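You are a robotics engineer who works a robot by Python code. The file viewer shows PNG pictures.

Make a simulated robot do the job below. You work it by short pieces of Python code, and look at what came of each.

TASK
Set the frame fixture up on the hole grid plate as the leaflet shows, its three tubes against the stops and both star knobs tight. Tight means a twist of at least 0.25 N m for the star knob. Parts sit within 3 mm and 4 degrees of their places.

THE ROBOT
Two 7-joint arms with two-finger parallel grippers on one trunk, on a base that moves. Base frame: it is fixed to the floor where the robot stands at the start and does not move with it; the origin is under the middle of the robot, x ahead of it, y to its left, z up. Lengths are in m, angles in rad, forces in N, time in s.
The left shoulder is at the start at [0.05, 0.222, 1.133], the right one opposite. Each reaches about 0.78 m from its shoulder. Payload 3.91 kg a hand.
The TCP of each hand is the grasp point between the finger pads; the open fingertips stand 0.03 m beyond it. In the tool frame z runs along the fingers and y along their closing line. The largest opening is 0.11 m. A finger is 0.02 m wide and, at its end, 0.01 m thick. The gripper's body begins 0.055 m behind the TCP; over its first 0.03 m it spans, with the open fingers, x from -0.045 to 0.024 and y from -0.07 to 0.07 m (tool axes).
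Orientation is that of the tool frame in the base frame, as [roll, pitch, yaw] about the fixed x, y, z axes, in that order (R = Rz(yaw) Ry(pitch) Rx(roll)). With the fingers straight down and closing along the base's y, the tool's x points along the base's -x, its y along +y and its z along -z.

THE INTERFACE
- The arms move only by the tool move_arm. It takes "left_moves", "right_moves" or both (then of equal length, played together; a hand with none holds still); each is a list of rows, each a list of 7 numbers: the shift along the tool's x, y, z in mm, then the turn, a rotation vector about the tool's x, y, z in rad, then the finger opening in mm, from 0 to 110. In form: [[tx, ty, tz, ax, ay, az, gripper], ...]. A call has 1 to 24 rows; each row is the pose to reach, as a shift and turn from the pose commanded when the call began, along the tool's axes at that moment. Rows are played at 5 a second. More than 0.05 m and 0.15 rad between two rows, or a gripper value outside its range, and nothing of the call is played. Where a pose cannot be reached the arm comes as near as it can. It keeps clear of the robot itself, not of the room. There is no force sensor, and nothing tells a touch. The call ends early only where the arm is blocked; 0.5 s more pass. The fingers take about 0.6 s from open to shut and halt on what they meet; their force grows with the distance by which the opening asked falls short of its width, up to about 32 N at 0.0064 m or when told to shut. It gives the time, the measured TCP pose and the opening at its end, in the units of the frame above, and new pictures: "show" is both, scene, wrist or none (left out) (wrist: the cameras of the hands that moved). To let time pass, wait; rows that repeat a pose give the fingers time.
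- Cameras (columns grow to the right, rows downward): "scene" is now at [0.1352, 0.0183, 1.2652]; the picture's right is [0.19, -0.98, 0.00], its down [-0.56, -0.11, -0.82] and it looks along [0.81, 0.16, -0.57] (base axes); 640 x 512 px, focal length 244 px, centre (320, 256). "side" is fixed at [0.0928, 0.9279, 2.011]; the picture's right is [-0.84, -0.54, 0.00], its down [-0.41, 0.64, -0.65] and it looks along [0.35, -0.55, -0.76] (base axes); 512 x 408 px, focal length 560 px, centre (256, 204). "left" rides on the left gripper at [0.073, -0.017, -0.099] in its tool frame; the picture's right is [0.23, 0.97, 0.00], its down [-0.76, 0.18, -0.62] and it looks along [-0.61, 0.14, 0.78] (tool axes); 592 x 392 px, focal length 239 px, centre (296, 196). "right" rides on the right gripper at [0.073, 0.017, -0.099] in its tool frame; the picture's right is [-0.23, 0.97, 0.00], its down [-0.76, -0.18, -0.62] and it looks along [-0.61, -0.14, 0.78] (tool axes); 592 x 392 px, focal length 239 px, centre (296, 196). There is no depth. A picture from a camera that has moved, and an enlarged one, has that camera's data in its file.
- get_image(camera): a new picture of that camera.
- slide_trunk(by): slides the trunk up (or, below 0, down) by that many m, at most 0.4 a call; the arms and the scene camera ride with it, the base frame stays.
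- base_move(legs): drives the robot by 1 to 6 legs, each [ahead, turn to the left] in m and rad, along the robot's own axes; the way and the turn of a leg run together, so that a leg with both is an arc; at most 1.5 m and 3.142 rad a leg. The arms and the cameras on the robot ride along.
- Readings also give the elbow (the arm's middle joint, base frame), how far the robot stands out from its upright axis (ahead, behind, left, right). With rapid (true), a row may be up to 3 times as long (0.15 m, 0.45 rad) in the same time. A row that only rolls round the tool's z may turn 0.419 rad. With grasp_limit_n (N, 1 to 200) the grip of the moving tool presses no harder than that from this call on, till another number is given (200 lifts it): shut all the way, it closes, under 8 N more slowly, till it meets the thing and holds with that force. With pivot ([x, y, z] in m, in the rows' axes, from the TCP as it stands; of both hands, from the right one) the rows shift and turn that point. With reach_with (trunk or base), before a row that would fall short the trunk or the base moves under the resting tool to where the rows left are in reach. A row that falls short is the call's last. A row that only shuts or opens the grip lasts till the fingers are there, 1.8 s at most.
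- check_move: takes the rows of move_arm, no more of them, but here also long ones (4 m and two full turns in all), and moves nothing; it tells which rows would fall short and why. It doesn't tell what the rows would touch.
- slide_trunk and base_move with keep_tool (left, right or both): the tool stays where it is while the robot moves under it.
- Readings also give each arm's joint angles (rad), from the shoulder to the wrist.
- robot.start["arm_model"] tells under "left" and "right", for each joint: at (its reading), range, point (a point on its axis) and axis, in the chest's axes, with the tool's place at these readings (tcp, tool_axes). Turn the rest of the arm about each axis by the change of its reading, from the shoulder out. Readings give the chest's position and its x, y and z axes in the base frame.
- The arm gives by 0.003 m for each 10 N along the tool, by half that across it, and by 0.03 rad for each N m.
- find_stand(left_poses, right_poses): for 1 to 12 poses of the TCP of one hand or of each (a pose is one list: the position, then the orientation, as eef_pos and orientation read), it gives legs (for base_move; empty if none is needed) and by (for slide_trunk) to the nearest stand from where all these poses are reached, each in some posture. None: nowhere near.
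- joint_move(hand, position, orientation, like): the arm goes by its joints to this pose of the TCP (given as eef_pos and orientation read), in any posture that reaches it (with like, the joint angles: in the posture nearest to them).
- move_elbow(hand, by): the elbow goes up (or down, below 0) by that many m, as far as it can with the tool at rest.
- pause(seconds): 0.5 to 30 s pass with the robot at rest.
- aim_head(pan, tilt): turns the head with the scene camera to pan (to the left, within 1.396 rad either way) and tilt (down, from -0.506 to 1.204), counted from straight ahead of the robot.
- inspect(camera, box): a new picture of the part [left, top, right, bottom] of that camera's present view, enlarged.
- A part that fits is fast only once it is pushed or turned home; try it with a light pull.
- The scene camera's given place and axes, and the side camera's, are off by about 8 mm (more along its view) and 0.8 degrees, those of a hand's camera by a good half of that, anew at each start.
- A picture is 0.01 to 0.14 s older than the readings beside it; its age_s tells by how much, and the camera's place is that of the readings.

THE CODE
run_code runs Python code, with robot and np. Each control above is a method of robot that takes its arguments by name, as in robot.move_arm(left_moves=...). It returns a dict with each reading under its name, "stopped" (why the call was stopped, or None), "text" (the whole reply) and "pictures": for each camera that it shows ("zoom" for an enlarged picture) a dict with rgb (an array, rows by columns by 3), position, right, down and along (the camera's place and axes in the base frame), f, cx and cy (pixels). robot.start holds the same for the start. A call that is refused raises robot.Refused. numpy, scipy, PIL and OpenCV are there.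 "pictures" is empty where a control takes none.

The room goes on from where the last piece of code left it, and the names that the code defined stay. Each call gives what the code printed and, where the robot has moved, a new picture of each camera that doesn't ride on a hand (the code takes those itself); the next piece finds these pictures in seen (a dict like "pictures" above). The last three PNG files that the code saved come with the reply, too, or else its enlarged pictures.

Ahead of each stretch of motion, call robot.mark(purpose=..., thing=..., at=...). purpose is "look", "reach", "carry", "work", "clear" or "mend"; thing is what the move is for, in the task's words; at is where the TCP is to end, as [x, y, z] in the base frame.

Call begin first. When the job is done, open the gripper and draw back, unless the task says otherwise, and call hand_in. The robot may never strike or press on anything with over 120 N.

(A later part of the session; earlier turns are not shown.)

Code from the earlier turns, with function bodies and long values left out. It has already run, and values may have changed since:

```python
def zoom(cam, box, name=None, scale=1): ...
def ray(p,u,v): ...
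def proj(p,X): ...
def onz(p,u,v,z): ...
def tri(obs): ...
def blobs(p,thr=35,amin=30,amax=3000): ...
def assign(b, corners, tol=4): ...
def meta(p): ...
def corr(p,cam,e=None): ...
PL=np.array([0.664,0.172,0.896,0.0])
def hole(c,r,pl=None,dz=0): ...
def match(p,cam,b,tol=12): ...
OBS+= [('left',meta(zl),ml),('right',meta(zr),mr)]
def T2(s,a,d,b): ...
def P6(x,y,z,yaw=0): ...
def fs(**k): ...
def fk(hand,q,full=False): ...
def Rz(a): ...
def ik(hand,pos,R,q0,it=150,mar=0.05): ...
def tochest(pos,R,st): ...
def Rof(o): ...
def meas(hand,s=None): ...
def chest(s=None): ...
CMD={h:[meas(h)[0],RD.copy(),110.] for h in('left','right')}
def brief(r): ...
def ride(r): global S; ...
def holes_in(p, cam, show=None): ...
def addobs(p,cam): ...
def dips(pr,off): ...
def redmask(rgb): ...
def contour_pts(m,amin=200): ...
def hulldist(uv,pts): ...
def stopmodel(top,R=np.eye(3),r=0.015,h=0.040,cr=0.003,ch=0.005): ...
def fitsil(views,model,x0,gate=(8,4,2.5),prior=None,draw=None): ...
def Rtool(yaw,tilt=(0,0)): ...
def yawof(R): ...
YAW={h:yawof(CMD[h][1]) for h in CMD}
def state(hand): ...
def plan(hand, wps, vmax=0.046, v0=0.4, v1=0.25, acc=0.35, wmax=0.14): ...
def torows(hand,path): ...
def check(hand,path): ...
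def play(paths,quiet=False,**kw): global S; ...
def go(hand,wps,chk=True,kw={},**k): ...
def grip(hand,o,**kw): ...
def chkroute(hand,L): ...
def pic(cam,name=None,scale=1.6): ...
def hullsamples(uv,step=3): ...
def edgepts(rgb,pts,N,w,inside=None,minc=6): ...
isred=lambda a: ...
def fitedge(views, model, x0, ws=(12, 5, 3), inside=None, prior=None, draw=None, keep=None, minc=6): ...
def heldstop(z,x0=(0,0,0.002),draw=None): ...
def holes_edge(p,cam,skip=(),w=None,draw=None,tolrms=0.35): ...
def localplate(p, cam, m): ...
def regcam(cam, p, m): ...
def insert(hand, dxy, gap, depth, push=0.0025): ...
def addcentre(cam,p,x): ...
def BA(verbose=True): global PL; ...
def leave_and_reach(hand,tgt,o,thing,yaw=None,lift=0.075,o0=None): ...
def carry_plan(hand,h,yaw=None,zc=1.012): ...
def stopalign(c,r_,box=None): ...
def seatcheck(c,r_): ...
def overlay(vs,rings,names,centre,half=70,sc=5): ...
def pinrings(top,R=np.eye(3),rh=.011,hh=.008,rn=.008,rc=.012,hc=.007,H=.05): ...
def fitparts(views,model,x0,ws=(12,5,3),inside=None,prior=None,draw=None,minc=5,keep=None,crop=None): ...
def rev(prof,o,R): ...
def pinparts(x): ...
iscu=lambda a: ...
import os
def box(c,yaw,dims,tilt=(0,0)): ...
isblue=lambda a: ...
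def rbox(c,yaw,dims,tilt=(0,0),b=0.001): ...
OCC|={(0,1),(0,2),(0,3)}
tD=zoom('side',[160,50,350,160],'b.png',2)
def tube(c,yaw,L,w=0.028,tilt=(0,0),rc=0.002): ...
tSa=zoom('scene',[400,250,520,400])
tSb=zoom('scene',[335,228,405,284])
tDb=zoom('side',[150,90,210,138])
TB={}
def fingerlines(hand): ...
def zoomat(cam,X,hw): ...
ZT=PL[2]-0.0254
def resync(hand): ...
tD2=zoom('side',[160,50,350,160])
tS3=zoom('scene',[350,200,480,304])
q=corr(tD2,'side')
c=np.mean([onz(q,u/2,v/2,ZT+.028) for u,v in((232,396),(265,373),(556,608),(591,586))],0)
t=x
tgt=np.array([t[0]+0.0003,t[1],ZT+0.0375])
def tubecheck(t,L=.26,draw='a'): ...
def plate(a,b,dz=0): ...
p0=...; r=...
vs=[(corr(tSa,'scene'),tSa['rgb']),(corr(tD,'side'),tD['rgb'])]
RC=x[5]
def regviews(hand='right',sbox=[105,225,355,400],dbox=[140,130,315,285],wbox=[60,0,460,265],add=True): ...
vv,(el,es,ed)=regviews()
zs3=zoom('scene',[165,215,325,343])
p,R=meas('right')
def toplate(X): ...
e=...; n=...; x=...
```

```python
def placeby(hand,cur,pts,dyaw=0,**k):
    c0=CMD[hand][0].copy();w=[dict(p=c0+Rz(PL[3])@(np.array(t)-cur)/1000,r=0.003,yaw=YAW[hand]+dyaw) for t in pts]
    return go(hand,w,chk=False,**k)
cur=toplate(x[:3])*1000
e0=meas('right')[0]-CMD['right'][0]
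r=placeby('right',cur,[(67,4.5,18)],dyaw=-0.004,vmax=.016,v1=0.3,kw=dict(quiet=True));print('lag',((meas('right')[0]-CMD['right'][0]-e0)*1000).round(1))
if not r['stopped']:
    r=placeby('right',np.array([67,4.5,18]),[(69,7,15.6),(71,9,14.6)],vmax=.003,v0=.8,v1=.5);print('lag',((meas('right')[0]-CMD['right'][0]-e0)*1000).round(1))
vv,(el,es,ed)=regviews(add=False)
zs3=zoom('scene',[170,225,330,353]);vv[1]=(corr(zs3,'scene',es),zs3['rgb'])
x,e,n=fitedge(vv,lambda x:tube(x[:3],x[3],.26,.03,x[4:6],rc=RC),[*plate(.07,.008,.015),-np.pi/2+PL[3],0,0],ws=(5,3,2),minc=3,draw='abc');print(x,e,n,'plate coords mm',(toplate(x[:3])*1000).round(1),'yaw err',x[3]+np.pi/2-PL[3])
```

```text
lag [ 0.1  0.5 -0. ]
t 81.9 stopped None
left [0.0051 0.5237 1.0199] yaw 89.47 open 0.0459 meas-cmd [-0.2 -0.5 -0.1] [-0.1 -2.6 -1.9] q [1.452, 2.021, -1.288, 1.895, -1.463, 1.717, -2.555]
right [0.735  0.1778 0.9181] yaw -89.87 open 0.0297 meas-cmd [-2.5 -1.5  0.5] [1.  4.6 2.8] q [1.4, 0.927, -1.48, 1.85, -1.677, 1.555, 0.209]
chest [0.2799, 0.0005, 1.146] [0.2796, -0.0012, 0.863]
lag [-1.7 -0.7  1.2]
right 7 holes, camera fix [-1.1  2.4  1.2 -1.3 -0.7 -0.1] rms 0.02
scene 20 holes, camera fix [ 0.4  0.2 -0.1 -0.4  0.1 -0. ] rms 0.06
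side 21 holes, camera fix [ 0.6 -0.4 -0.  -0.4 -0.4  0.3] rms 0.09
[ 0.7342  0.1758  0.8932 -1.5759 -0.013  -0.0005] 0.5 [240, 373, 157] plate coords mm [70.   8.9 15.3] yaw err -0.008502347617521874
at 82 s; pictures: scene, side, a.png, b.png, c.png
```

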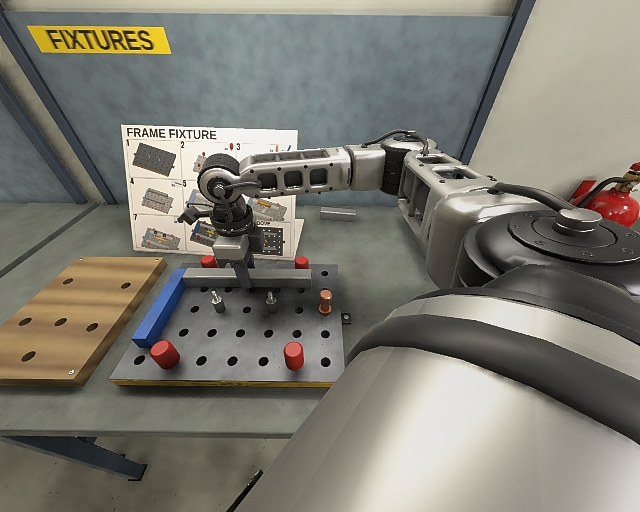

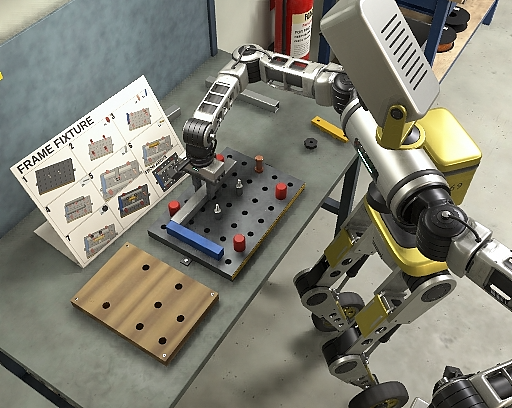

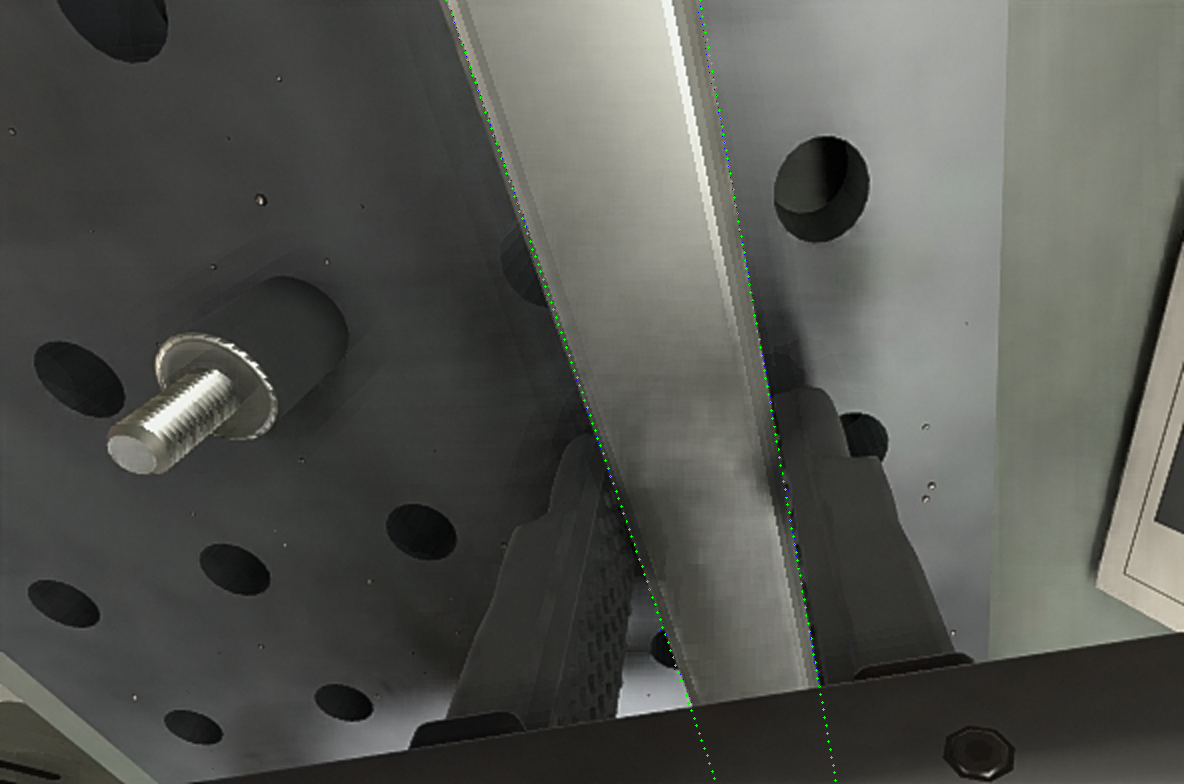

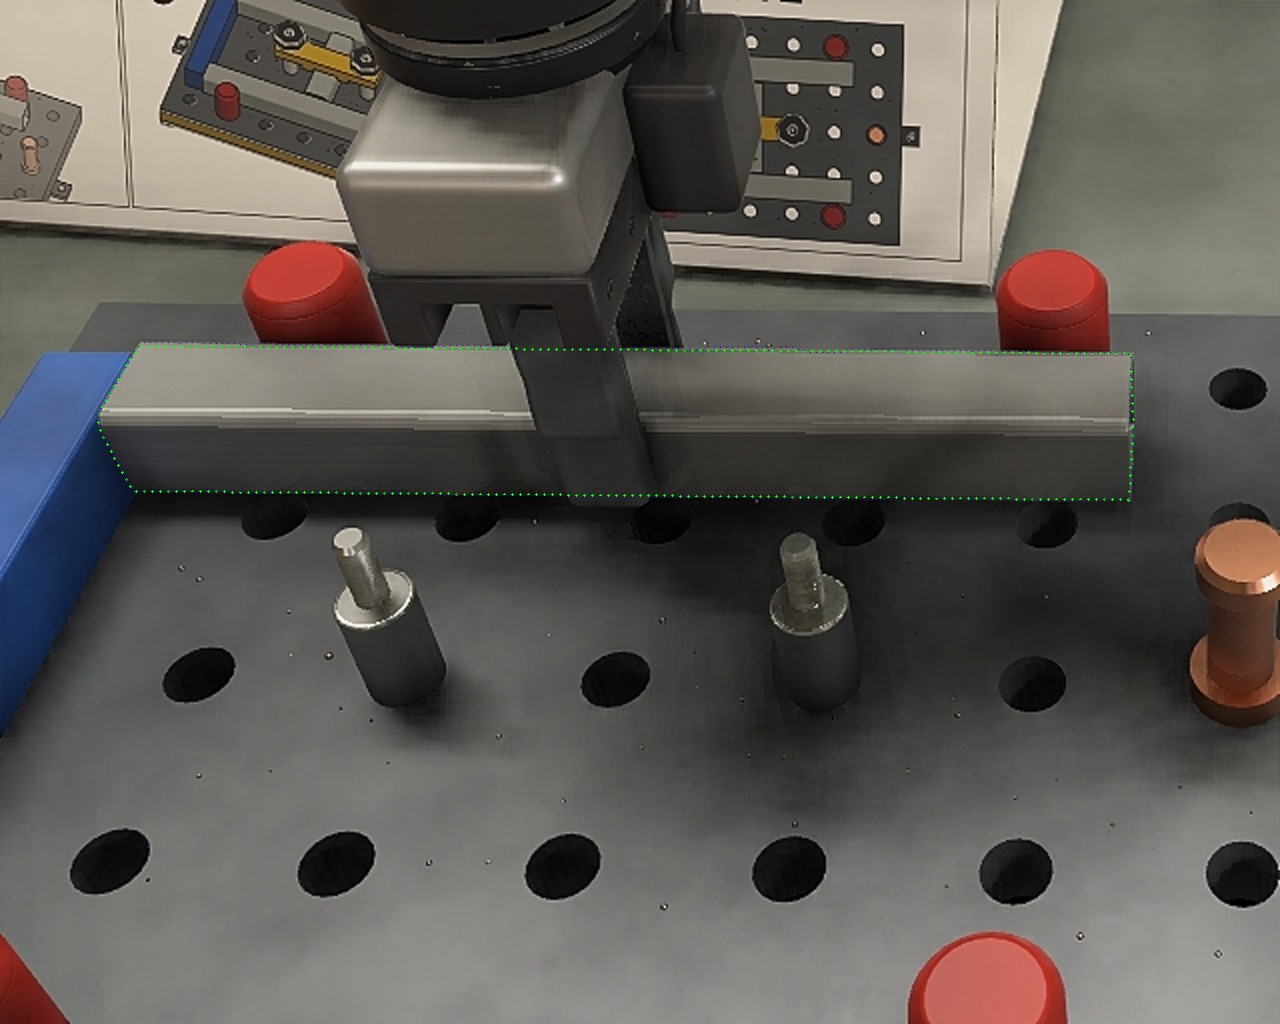

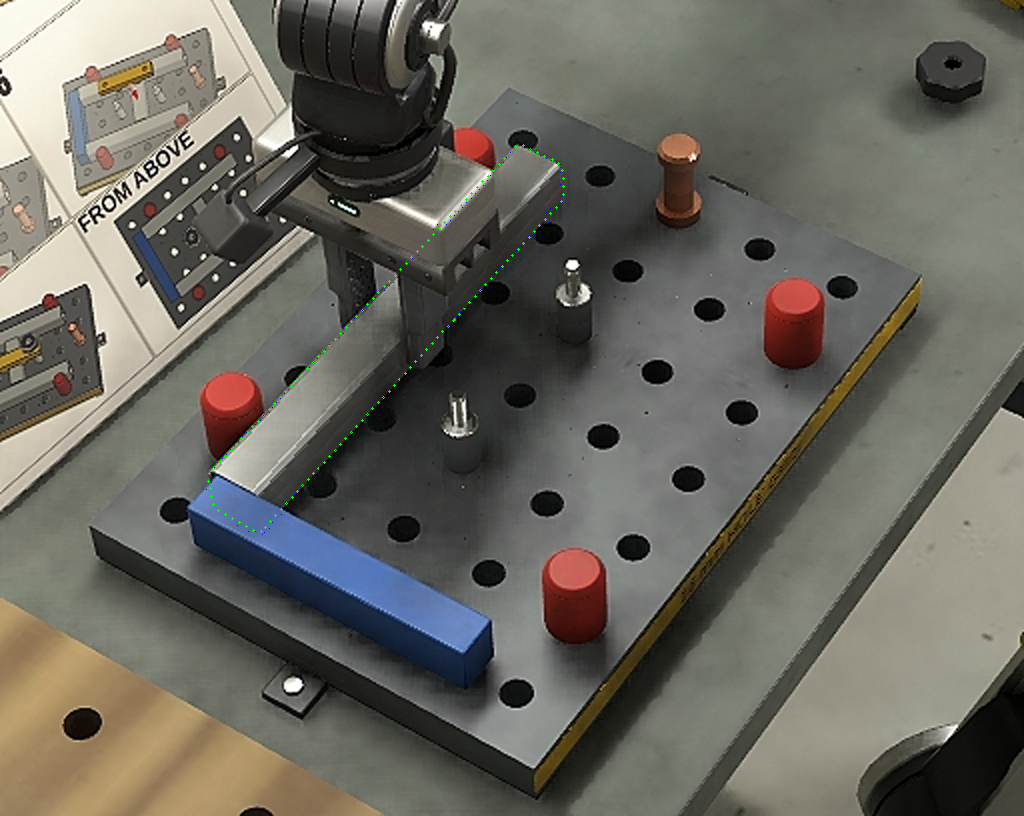

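```python
OCC|={(c,1) for c in range(1,6)}|{(c,0) for c in range(2,5)}
ZT=PL[2]-0.026
def tubecheck(t,L=.26,draw='a',pr=.002):
    zc2=zoom('right',[100,0,480,250])
    x,e,n=fitedge([(corr(zc2,'right'),zc2['rgb'])],lambda x:tube([x[0],x[1],ZT+.015],x[2],L,.03,rc=RC),t,ws=(10,4,2),minc=3,draw=draw,prior=np.array([pr,.01,1]));p,R=meas('right');print(x,e,n,'in tool',(R.T@(np.r_[x[:2],ZT+.015]-p)*1000).round(1),'yaw',yawof(R));return x,e,n
t=np.array([0.8992,-0.248,0.039]);tgt=np.array([t[0],t[1],ZT+0.038])
robot.mark(purpose='clear',thing='long tube',at=[float(v) for v in CMD['right'][0]+[0,0,.07]])
grip('right',48,quiet=True);p0=CMD['right'][0].copy()
robot.mark(purpose='reach',thing='long tube',at=[float(v) for v in tgt])
r=go('right',[dict(p=p0+[0,0,.075],r=.035),dict(p=tgt+[0,0,.085],yaw=t[2],o=54,r=.045),dict(p=tgt+[0,0,.034])])
tubecheck(t)
zs3=zoom('scene',[165,235,345,379]);ms=holes_edge(zs3,'scene');es=regcam('scene',zs3,ms);zd2=zoom('side',[140,140,315,285]);ed=regcam('side',zd2,holes_edge(zd2,'side'))
vv=[(corr(zs3,'scene',es),zs3['rgb']),(corr(zd2,'side',ed),zd2['rgb'])]
x,e,n=fitedge(vv,lambda x:tube([x[0],x[1],PL[2]+.015],x[2],.26,.03,rc=RC),[*plate(.07,.008)[:2],-np.pi/2+PL[3]],ws=(3,2),minc=3,draw='bc');print(e,n,'plate coords mm',(toplate([*x[:2],0])*1000).round(1)[:2],'yaw err',x[2]+np.pi/2-PL[3])
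```

```text
16 rows: every row is in reach
t 86.2 stopped None
left [0.005  0.5237 1.0202] yaw 89.47 open 0.0459 meas-cmd [-0.3 -0.5  0.2] [ 1.9 -2.6 -1.9] q [1.419, 2.021, -1.234, 1.887, -1.443, 1.737, -2.555]
right [ 0.8983 -0.2481  0.9236] yaw 2.27 open 0.0534 meas-cmd [-0.9 -0.1 -0.3] [-2.8  4.9  0.6] q [1.433, 1.958, -1.569, 1.574, -1.52, 1.452, -2.705]
chest [0.2792, -0.0009, 1.1356] [0.2796, -0.0012, 0.863]
[ 0.8992 -0.2471  0.0393] 0.11 [250] in tool [-1.2  1.1 56.7] yaw 0.03959265358979337
scene 14 holes, camera fix [ 0.4  0.5 -0.   0.1  0.1  0.1] rms 0.02
side 17 holes, camera fix [ 0.   0.1  0.5 -0.1  0.   0.1] rms 0.03
0.49 [346, 172] plate coords mm [70.1  8.2] yaw err 0.0002952539048530901
at 86 s; pictures: scene, side, a.png, b.png, c.png
```

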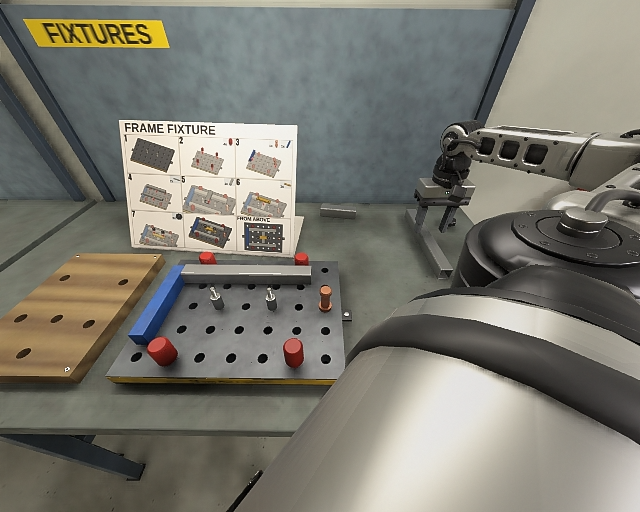

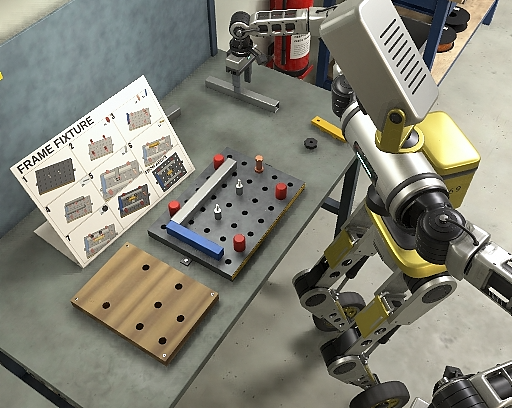

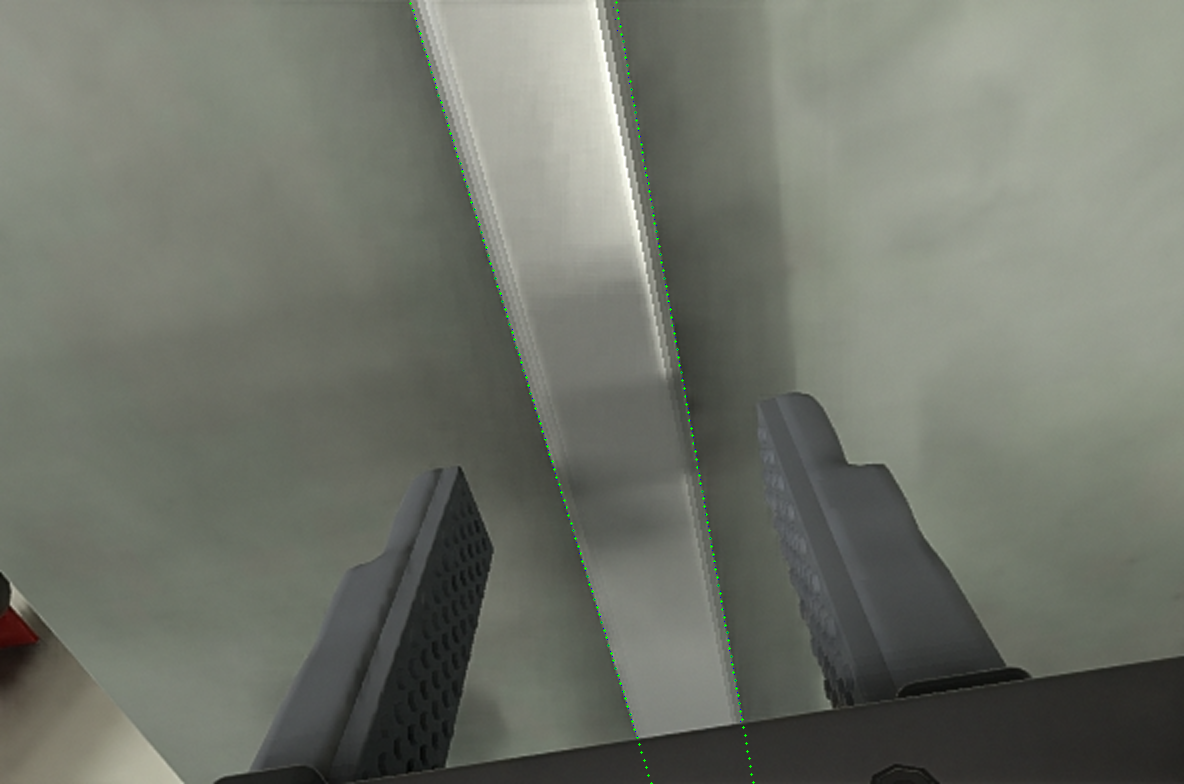

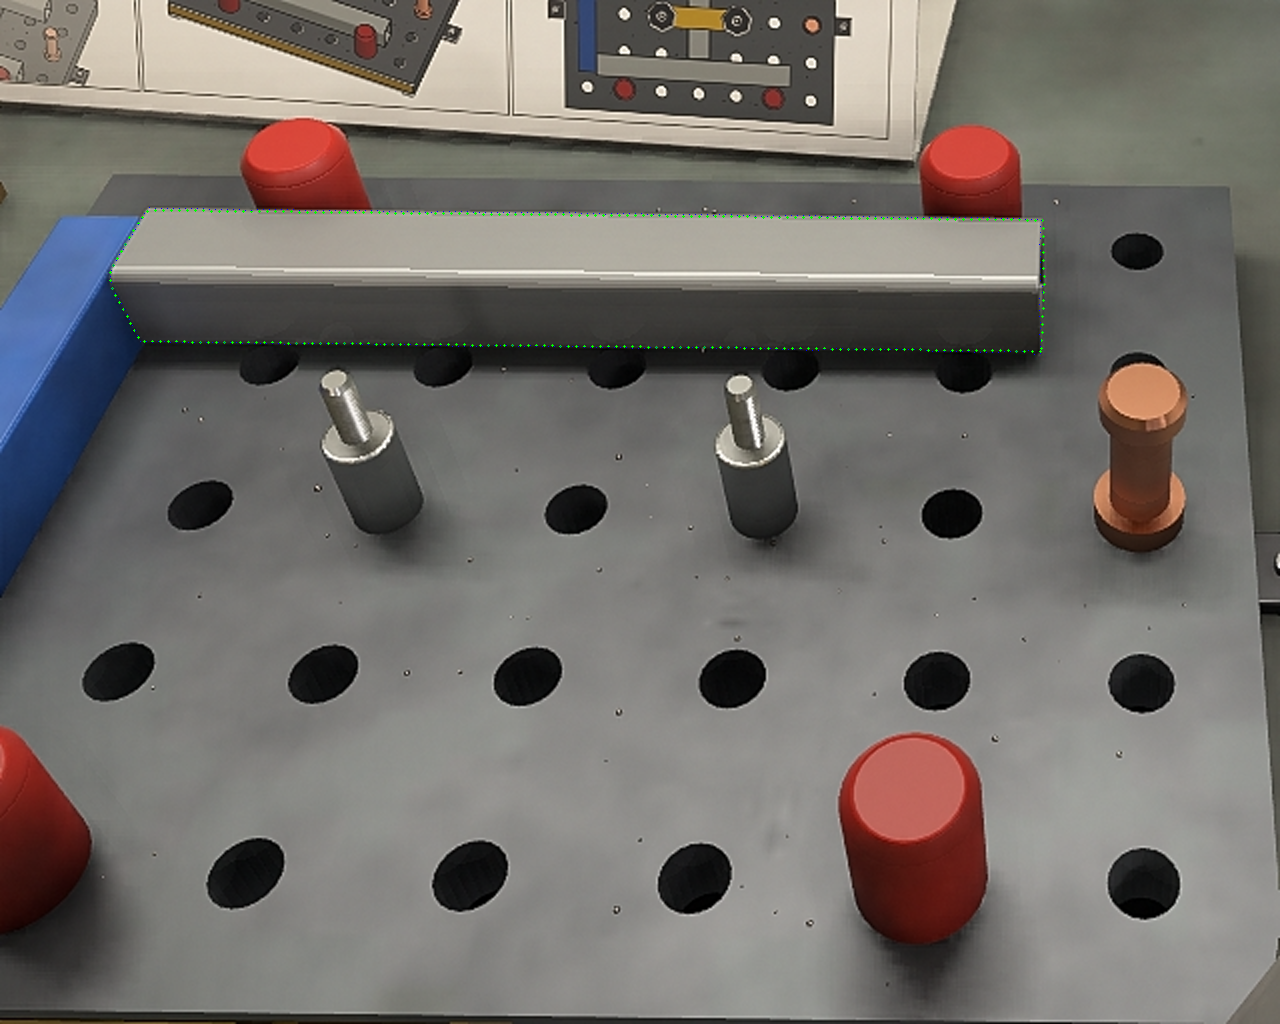

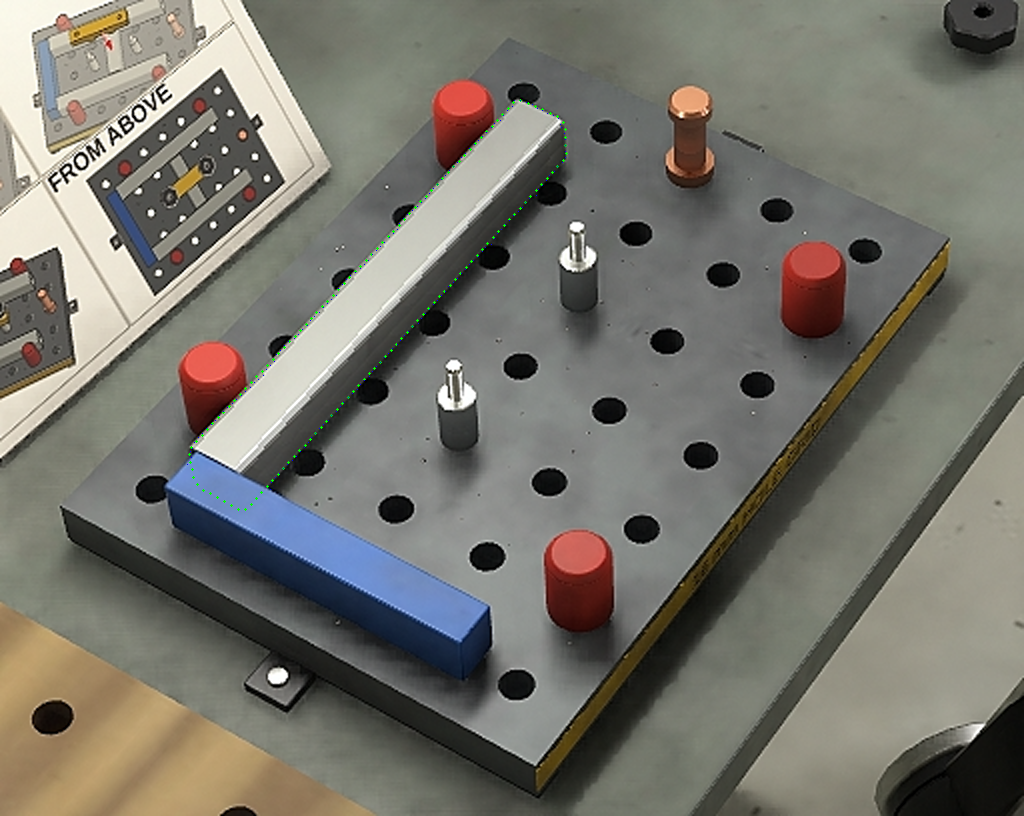

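```python
r=go('right',[dict(p=tgt+[0.0003,0.0006,0],o=46)],vmax=.02,chk=False,kw=dict(quiet=True))
x,e,n=tubecheck(t,draw=None)
if not r['stopped'] and e<0.8 and n[0]>120:
    r=grip('right',0,quiet=True);print(r['right_opening'])
    if 0.025<r['right_opening']<0.032:
        p0=CMD['right'][0].copy();h=plate(-0.0645,0.005,0.044+0.038)
        robot.mark(purpose='carry',thing='long tube',at=[float(v) for v in plate(-0.07,0.008,0.038)])
        r=go('right',[dict(p=p0+[0,0,.10],r=.05),dict(p=[h[0],h[1],.99],yaw=-np.pi/2+PL[3]-0.002,r=.025),dict(p=h)],v0=0.25)
        vv,(el,es,ed)=regviews()
        zs3=zoom('scene',[115,245,335,421]);vv[1]=(corr(zs3,'scene',es),zs3['rgb']);p,R=meas('right')
        x,e,n=fitedge(vv,lambda x:tube(x[:3],x[3],.26,.03,x[4:6],rc=RC),[*(p-[0.001,0.002,.024]),yawof(R),0,0],ws=(6,3,2),minc=3,draw='abc');print(x,e,n,'plate coords mm',(toplate(x[:3])*1000).round(1),'yaw err',x[3]+np.pi/2-PL[3],'in tool',(R.T@(x[:3]-p)*1000).round(1))
```

```text
[ 0.8992 -0.2483  0.0368] 0.34 [254] in tool [-0.8 -1.3 23.2] yaw 0.043592653589793355
0.0297
17 rows: every row is in reach
t 91.8 stopped None
left [0.0054 0.5238 1.0199] yaw 89.47 open 0.0459 meas-cmd [ 0.1 -0.4 -0.1] [-0.1 -2.6 -1.9] q [1.447, 2.018, -1.264, 1.89, -1.456, 1.738, -2.555]
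right [0.6007 0.1712 0.9591] yaw -89.64 open 0.0297 meas-cmd [ 1.  -0.3 -0.8] [ 2.  -2.6  4.8] q [1.436, 0.754, -1.386, 2.201, -1.599, 1.703, 0.723]
chest [0.2801, 0.0003, 1.1386] [0.2796, -0.0012, 0.863]
right 3 holes, camera fix [ 0.   1.8  1.5 -1.  -0.6  0.7] rms 0.02
scene 7 holes, camera fix [ 0.3  0.3 -0.2 -0.1  0.5  0. ] rms 0.03
side 8 holes, camera fix [-0.  -0.   0.4 -0.1  0.   0.3] rms 0.03
[ 0.5977  0.1681  0.9344 -1.5669 -0.002  -0.0484] 0.28 [237, 332, 173] plate coords mm [-66.5   1.6  56.4] yaw err 0.0005296127014882269 in tool [-3.1 -3.  24.7]
at 92 s; pictures: scene, side, a.png, b.png, c.png
```

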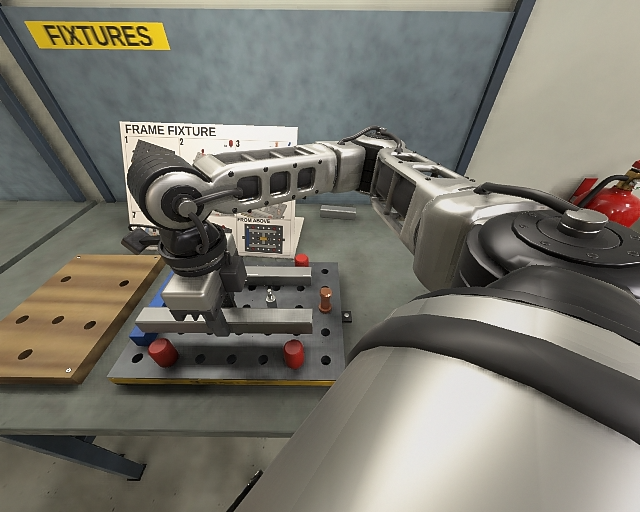

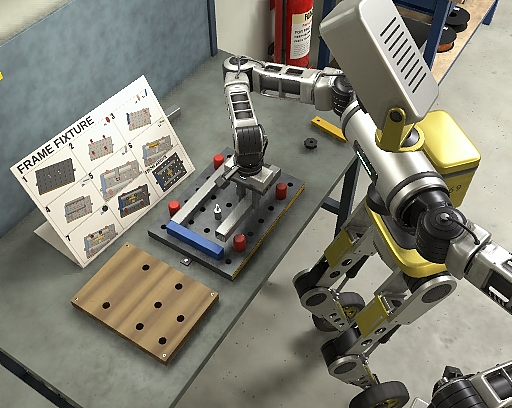

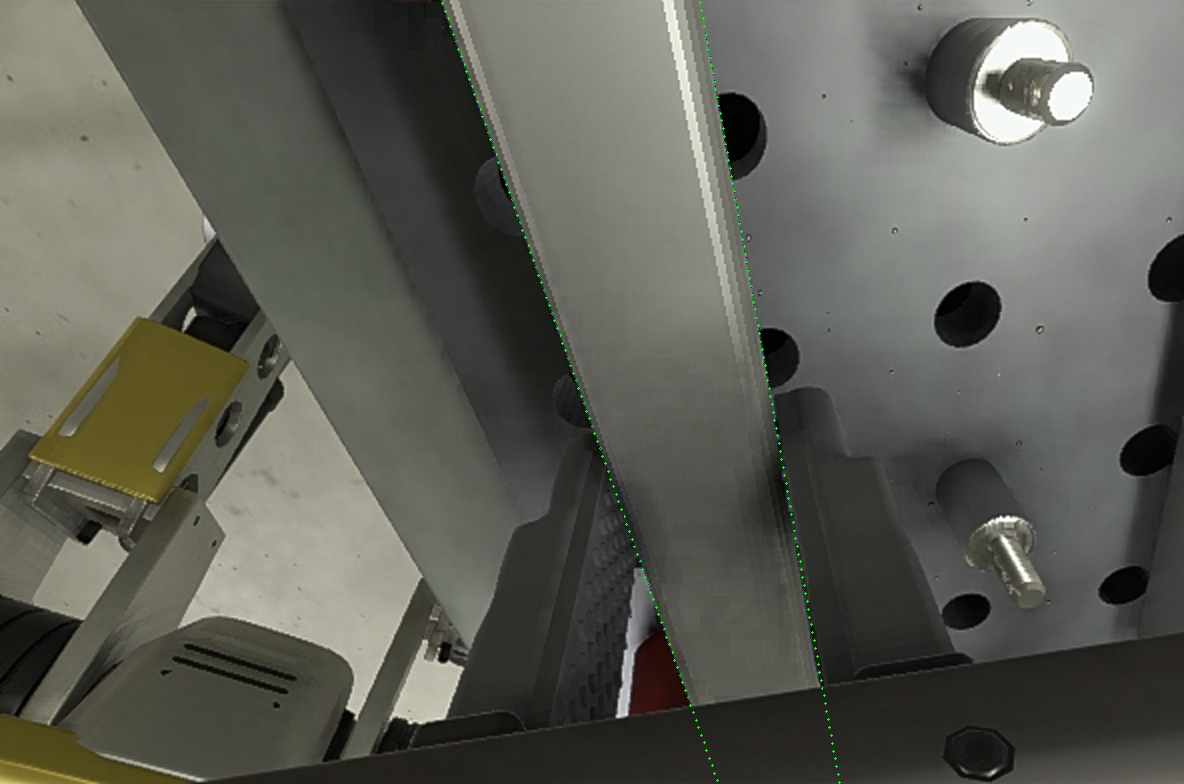

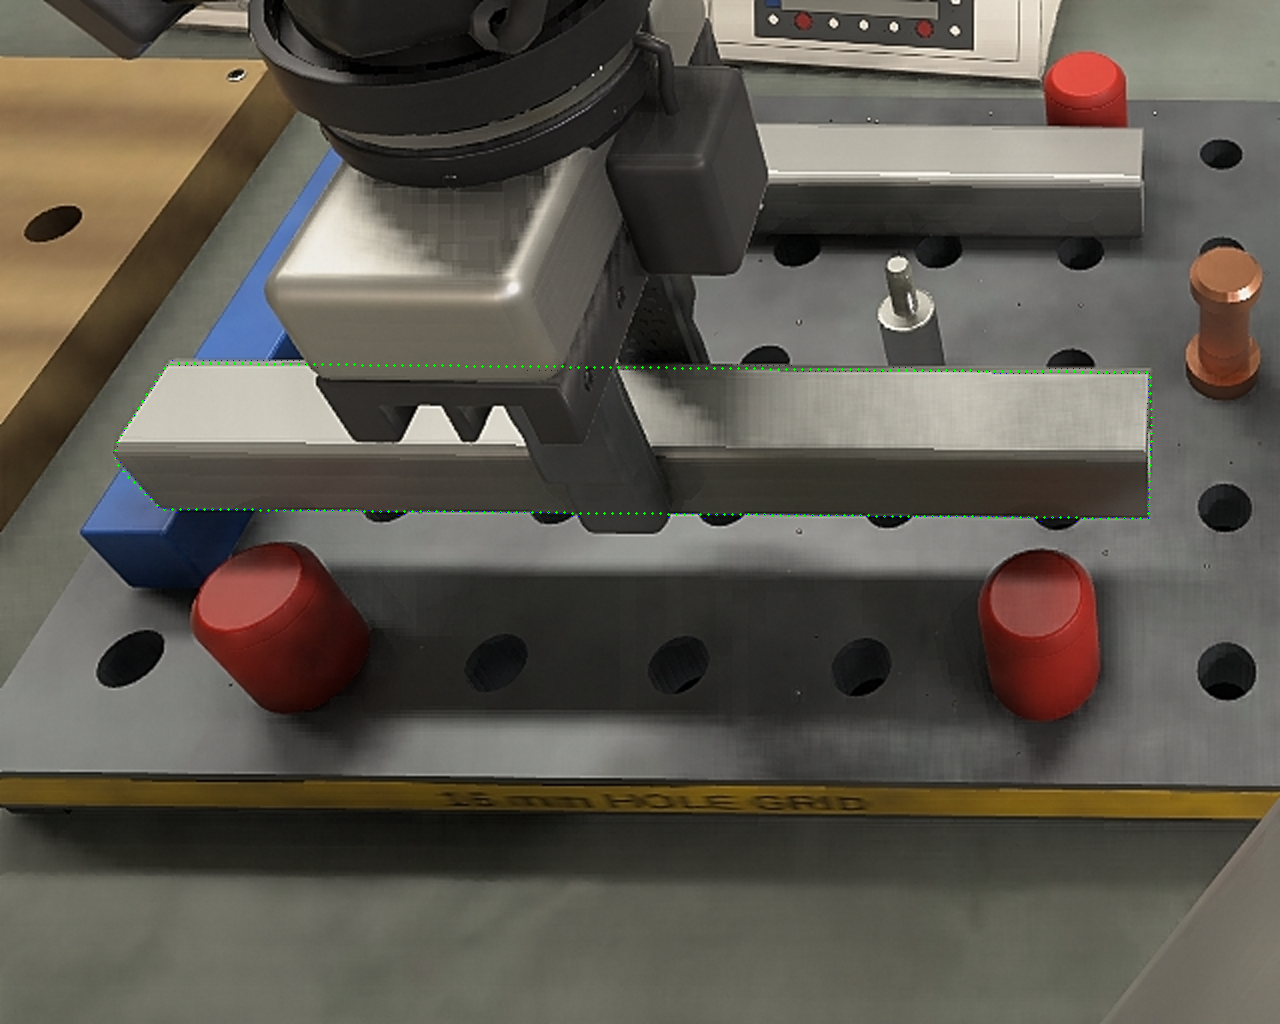

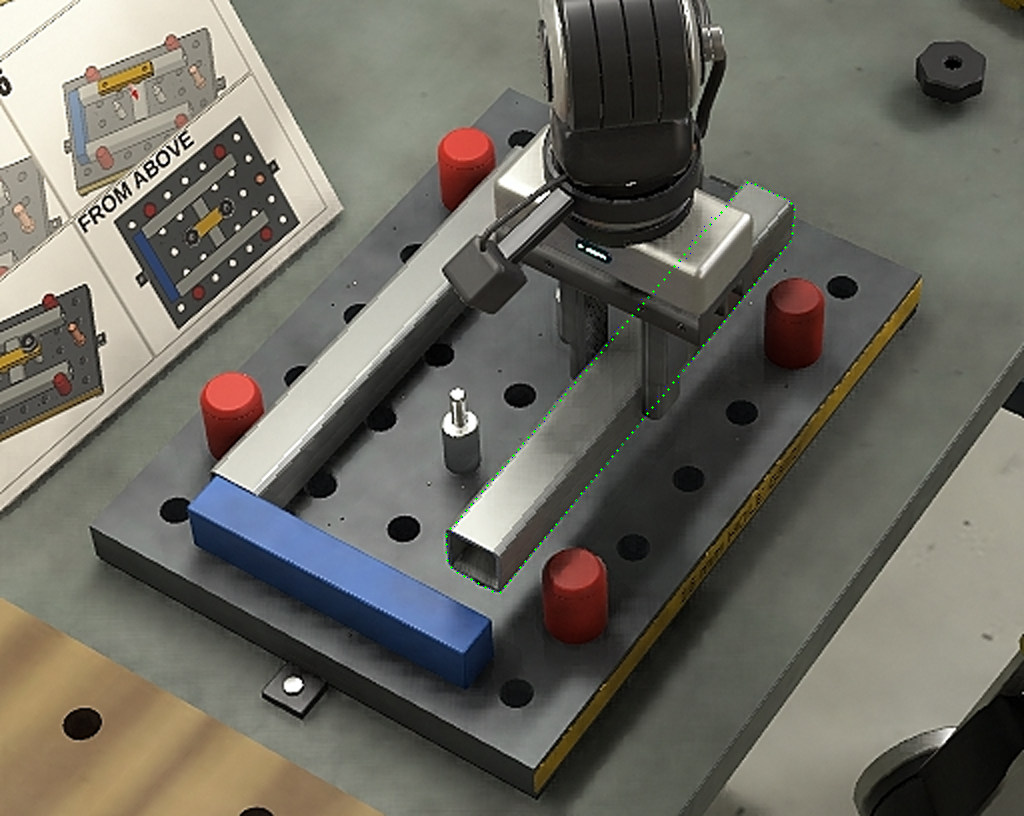

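```python
x,e,n=fitedge(vv,lambda x:tube(x[:3],x[3],.26,.03,(x[4],0),rc=.004),[*(p-[0.001,0.003,.024]),yawof(R),0],ws=(5,3,2),minc=3);cur=toplate(x[:3])*1000;print(x,e,n,cur.round(1),'yaw err',x[3]+np.pi/2-PL[3])
e0=meas('right')[0]-CMD['right'][0]
r=placeby('right',cur,[(-66.5,4.5,18)],dyaw=-0.001,vmax=.016,v1=0.3,kw=dict(quiet=True));print('lag',((meas('right')[0]-CMD['right'][0]-e0)*1000).round(1))
if not r['stopped']:
    r=placeby('right',np.array([-66.5,4.5,18]),[(-68.8,7,15.8),(-71,9,14.8)],vmax=.003,v0=.8,v1=.5);print('lag',((meas('right')[0]-CMD['right'][0]-e0)*1000).round(1))
OCC|={(c,3) for c in range(1,6)}
zs3=zoom('scene',[115,245,355,437]);es=regcam('scene',zs3,holes_edge(zs3,'scene'));zd2=zoom('side',[140,140,315,285]);ed=regcam('side',zd2,holes_edge(zd2,'side'))
vv=[(corr(zs3,'scene',es),zs3['rgb']),(corr(zd2,'side',ed),zd2['rgb'])]
x,e,n=fitedge(vv,lambda x:tube([x[0],x[1],PL[2]+.015],x[2],.26,.03,rc=.004),[*plate(-.07,.008)[:2],-np.pi/2+PL[3]],ws=(3,2),minc=3,draw='ab');print(e,n,'plate coords mm',(toplate([*x[:2],0])*1000).round(1)[:2],'yaw err',x[2]+np.pi/2-PL[3])
```

```text
[ 0.5979  0.1679  0.9352 -1.5669 -0.0029] 0.38 [239, 329, 176] [-66.3   1.4  57.3] yaw err 0.0005399442246403342
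lag [-1.4  0.6 -0.1]
t 94.1 stopped None
left [0.0054 0.5238 1.0199] yaw 89.47 open 0.0459 meas-cmd [ 0.1 -0.4 -0.1] [-0.1 -2.6 -1.9] q [1.447, 2.018, -1.264, 1.89, -1.456, 1.738, -2.555]
right [0.5959 0.1782 0.9182] yaw -89.82 open 0.0297 meas-cmd [ 0.9 -0.9  0.7] [ 4.  -1.6  2.8] q [1.353, 0.731, -1.45, 2.176, -1.723, 1.639, 0.721]
chest [0.2801, 0.0001, 1.1386] [0.2796, -0.0012, 0.863]
lag [-0.1 -0.6  1.6]
scene 9 holes, camera fix [ 0.2  0.3 -0.1  0.   0.3 -0.1] rms 0.04
side 9 holes, camera fix [ 0.1  0.   0.3 -0.1 -0.   0.1] rms 0.05
0.79 [280, 157] plate coords mm [-70.1   8.2] yaw err -0.001645511629063221
at 94 s; pictures: scene, side, a.png, b.png
```

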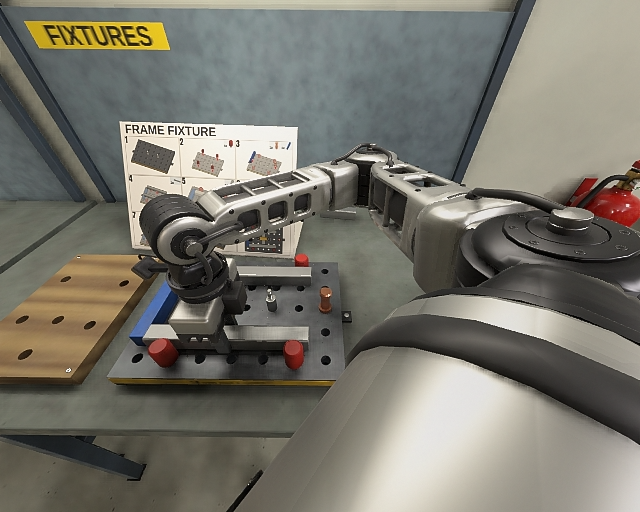

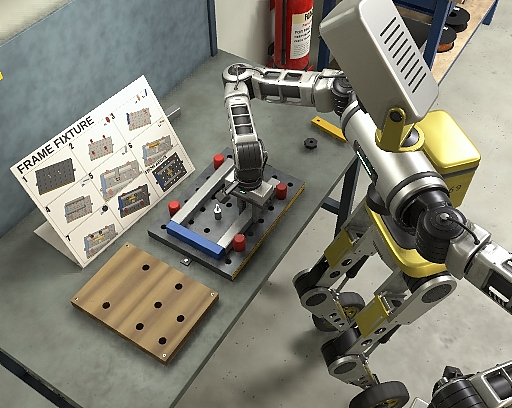

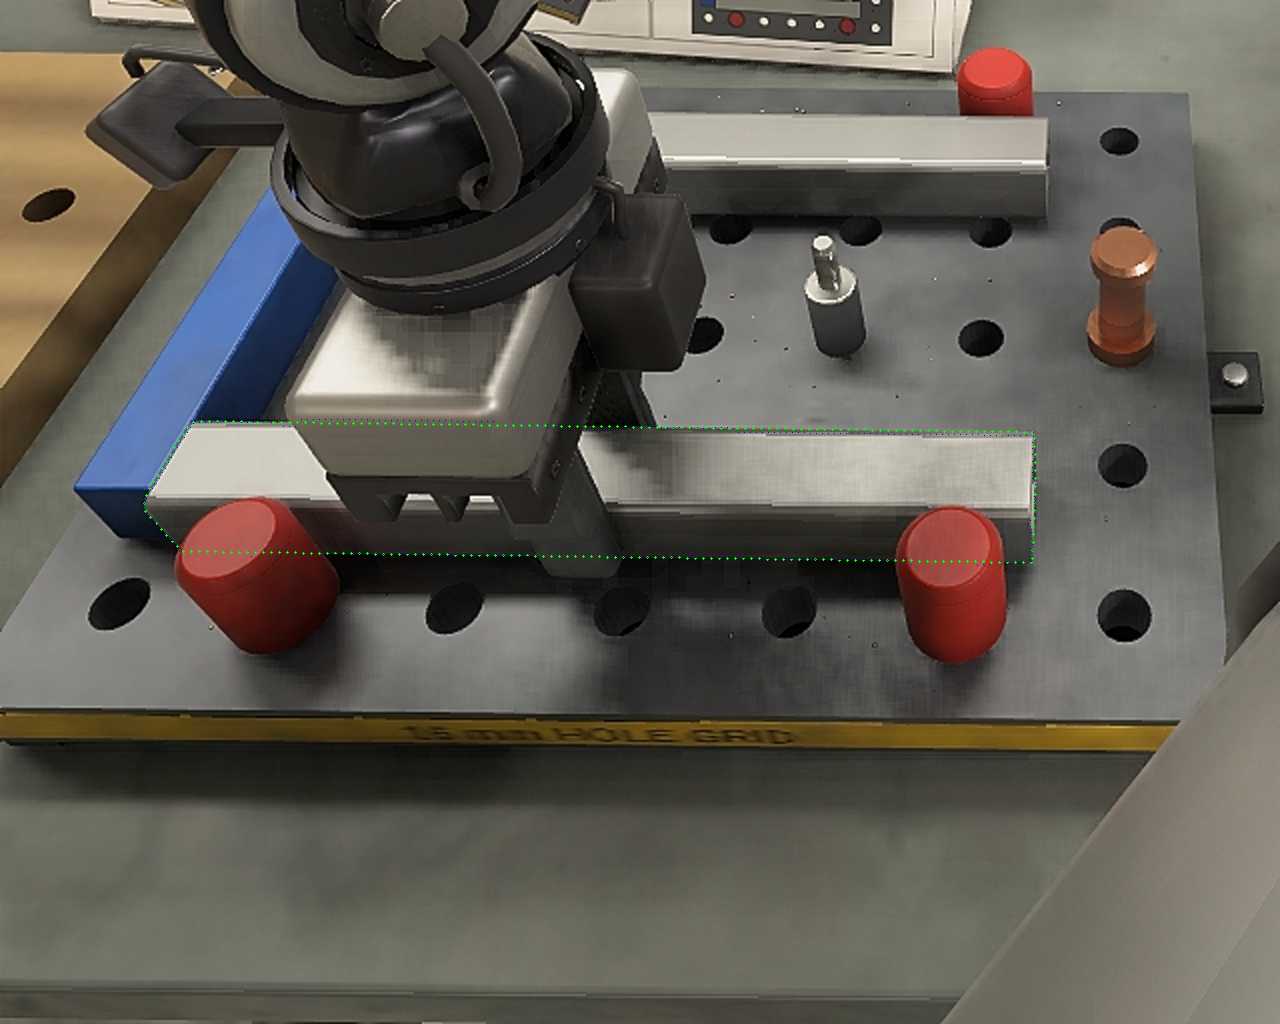

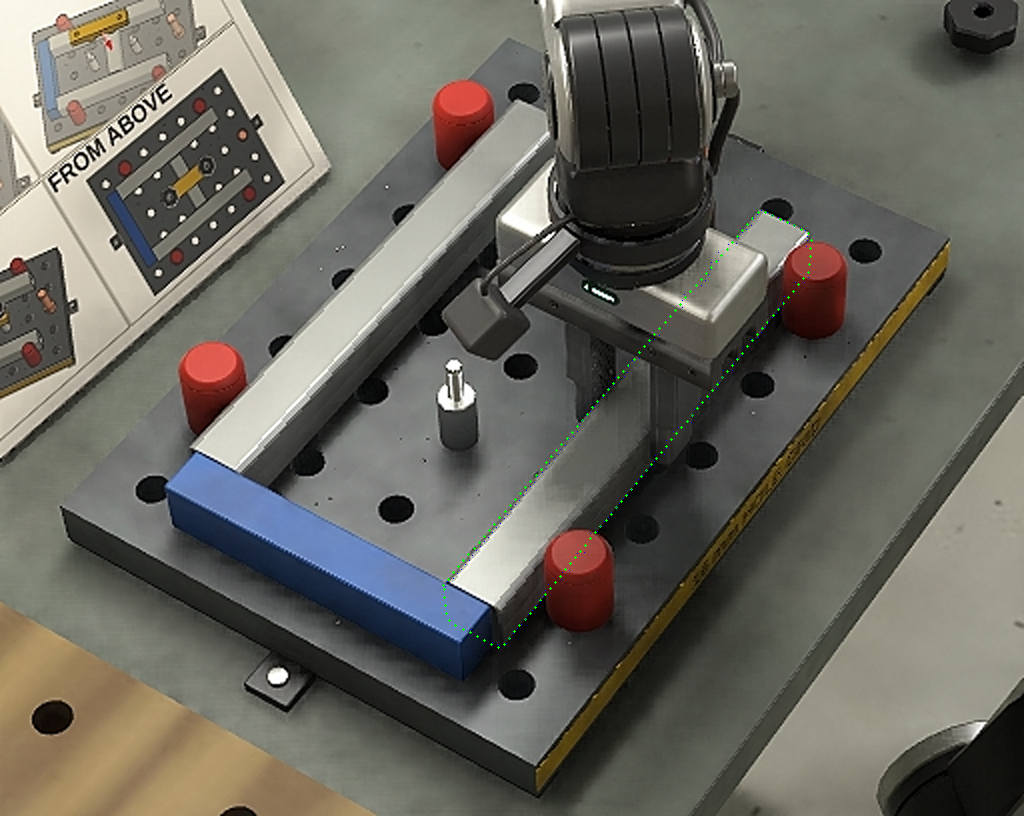

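```python
q=corr(tSb,'scene')
print('wall',[onz(q,u/2,v/2,ZT) for u,v in((5,230),(640,293),(1275,357))])
s1=meta(robot.start['pictures']['scene']);d1=meta(robot.start['pictures']['side'])
zL=zoom('scene',[250,105,370,265],'a.png',1.5)
print('leaf top right',tri([(corr(s1,'scene'),215+604/4.571,129+66/4.571),(corr(d1,'side'),143,75)]))
print('leaf bottom right',tri([(corr(s1,'scene'),215+546/4.571,129+485/4.571),(corr(d1,'side'),196,170)]))
print('leaf back right',onz(corr(s1,'scene'),215+591/4.571,129+385/4.571,ZT))
# hand width from the picture taken at the first tube
pT=np.array([0.7813,-0.1547,0.9101]);RT=Rof([3.14,0.001,2.907]);q=corr(tS3,'scene')
for nm,(u,v) in dict(railL=(260,320),railR=(722,389),bodyL=(274,255),bodyR=(768,310),bodyR2=(783,235),bodyL2=(290,160)).items():
    o,d=ray(q,u/1.6,v/1.6);o=RT.T@(o-pT);d=RT.T@d;print(nm,(o+d*(0.024-o[0])/d[0]).round(4))
vs=[(corr(tSb,'scene'),tSb['rgb']),(corr(tDb,'side'),tDb['rgb'])]
zsh=zoom('side',[150,90,210,138],'b.png');vs[1]=(corr(zsh,'side'),zsh['rgb'])
x,e,n=fitedge(vs,lambda x:tube([x[0],x[1],ZT+.015],x[2],x[3],.03,rc=.004),[1.033,-.025,-1.71,.106],ws=(8,4,2),minc=2);print('sh',x,e,n);TSH=x
```

```text
wall [array([1.1098, 0.0887, 0.8519]), array([ 1.1105, -0.0274,  0.8519]), array([ 1.1109, -0.1389,  0.8519])]
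leaf top right (array([0.9823, 0.0825, 1.1155]), [np.float64(0.0001410412883271412), np.float64(0.0001410412883273502)])
leaf bottom right (array([0.8296, 0.0934, 0.8568]), [np.float64(0.0017444706212404802), np.float64(0.0017444706212401465)])
leaf back right [1.0238 0.0793 0.8519]
railL [ 0.024   0.0539 -0.0557]
railR [ 0.024  -0.0566 -0.0563]
bodyL [ 0.024   0.0541 -0.0759]
bodyR [ 0.024  -0.0589 -0.0809]
bodyR2 [ 0.024  -0.0552 -0.1017]
bodyL2 [ 0.024   0.0553 -0.1033]
sh [ 1.0309 -0.0251 -1.7094  0.1056] 0.55 [295, 111]
at 94 s; pictures: a.png, b.png
```

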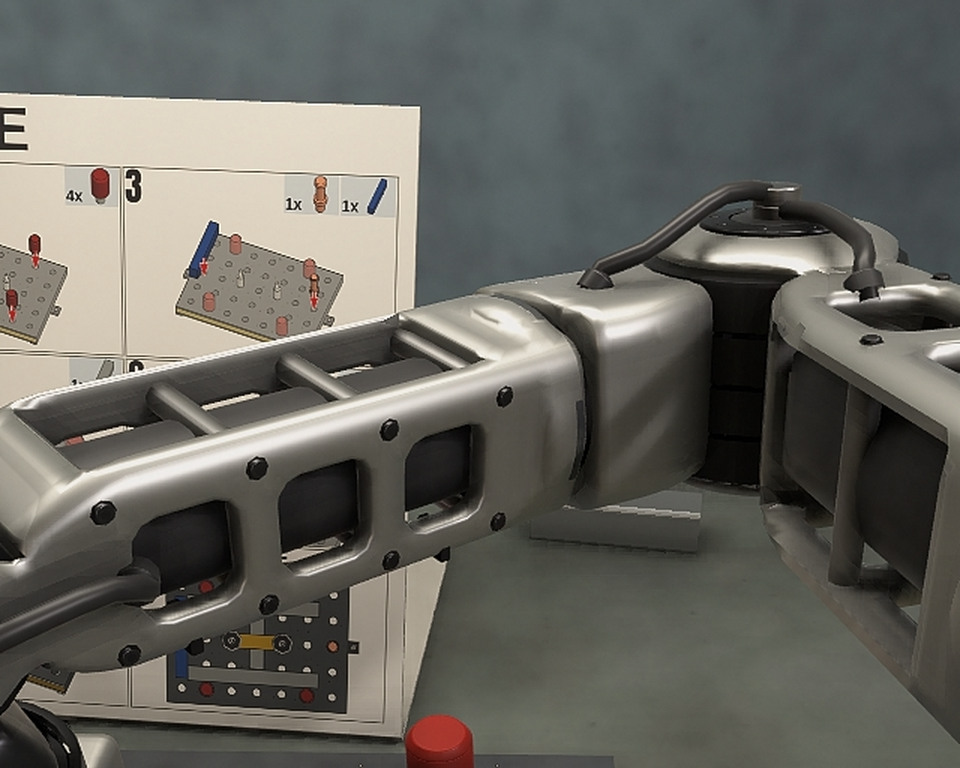

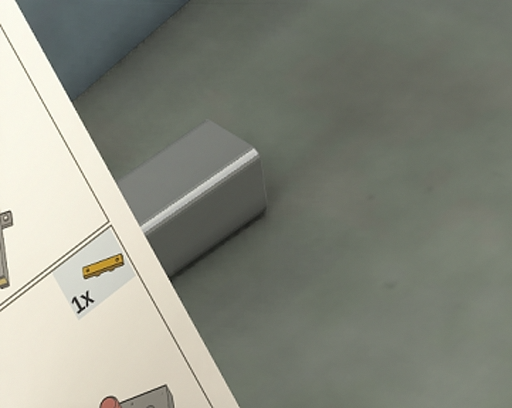

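```python
t=np.array([1.031,-0.025,-1.71]);tgt=np.array([t[0],t[1],ZT+0.039])
robot.mark(purpose='clear',thing='long tube',at=[float(v) for v in CMD['right'][0]+[0,0,.07]])
grip('right',48,quiet=True);p0=CMD['right'][0].copy()
robot.mark(purpose='reach',thing='cross tube',at=[float(v) for v in tgt])
r=go('right',[dict(p=p0+[0,0,.072],r=.035),dict(p=[0.82,-0.075,0.98],r=.1),dict(p=[0.995,-0.075,0.955],yaw=t[2],o=52,r=.04),dict(p=tgt+[0,0,.05],r=.012),dict(p=tgt+[0,0,.034])])
x,e,n=tubecheck(t,L=.106,pr=.01)
zs3=zoom('scene',[290,130,430,242],'b.png',1.5)
zs3=zoom('scene',[115,235,355,427]);es=regcam('scene',zs3,holes_edge(zs3,'scene'));zd2=zoom('side',[140,140,315,285]);ed=regcam('side',zd2,holes_edge(zd2,'side'))
vv=[(corr(zs3,'scene',es),zs3['rgb']),(corr(zd2,'side',ed),zd2['rgb'])]
for a in(.07,-.07):
    xx,e,n=fitedge(vv,lambda x:tube([x[0],x[1],PL[2]+.015],x[2],.26,.03,rc=.004),[*plate(a,.008)[:2],-np.pi/2+PL[3]],ws=(3,2),minc=3,draw='c');print(e,n,'plate coords mm',(toplate([*xx[:2],0])*1000).round(1)[:2],'yaw err',xx[2]+np.pi/2-PL[3])
```

```text
16 rows: every row is in reach
t 98.4 stopped None
left [0.0051 0.5238 1.0198] yaw 89.47 open 0.0459 meas-cmd [-0.2 -0.4 -0.2] [-0.1 -4.6 -1.9] q [1.415, 2.019, -1.229, 1.885, -1.442, 1.738, -2.555]
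right [ 1.0301 -0.0262  0.9249] yaw -97.95 open 0.0517 meas-cmd [-0.9 -1.2 -0. ] [-6.7  2.5  0.4] q [1.424, 1.096, -1.375, 0.782, -1.667, 1.574, -0.89]
chest [0.2787, 0.0005, 1.1341] [0.2796, -0.0012, 0.863]
[ 1.0347 -0.0244 -1.7101] 0.28 [199] in tool [ 2.8  4.4 57.9] yaw -1.7095926535897934
scene 10 holes, camera fix [ 0.5  0.4 -0.2  0.1  0.2  0.1] rms 0.03
side 12 holes, camera fix [ 0.2  0.1  0.8 -0.  -0.2  0.2] rms 0.21
0.21 [261, 173] plate coords mm [70.2  8.6] yaw err -0.0009424062644664975
1.09 [304, 169] plate coords mm [-70.2   8. ] yaw err -0.0014906656138386908
at 98 s; pictures: scene, side, a.png, b.png, c.png
```

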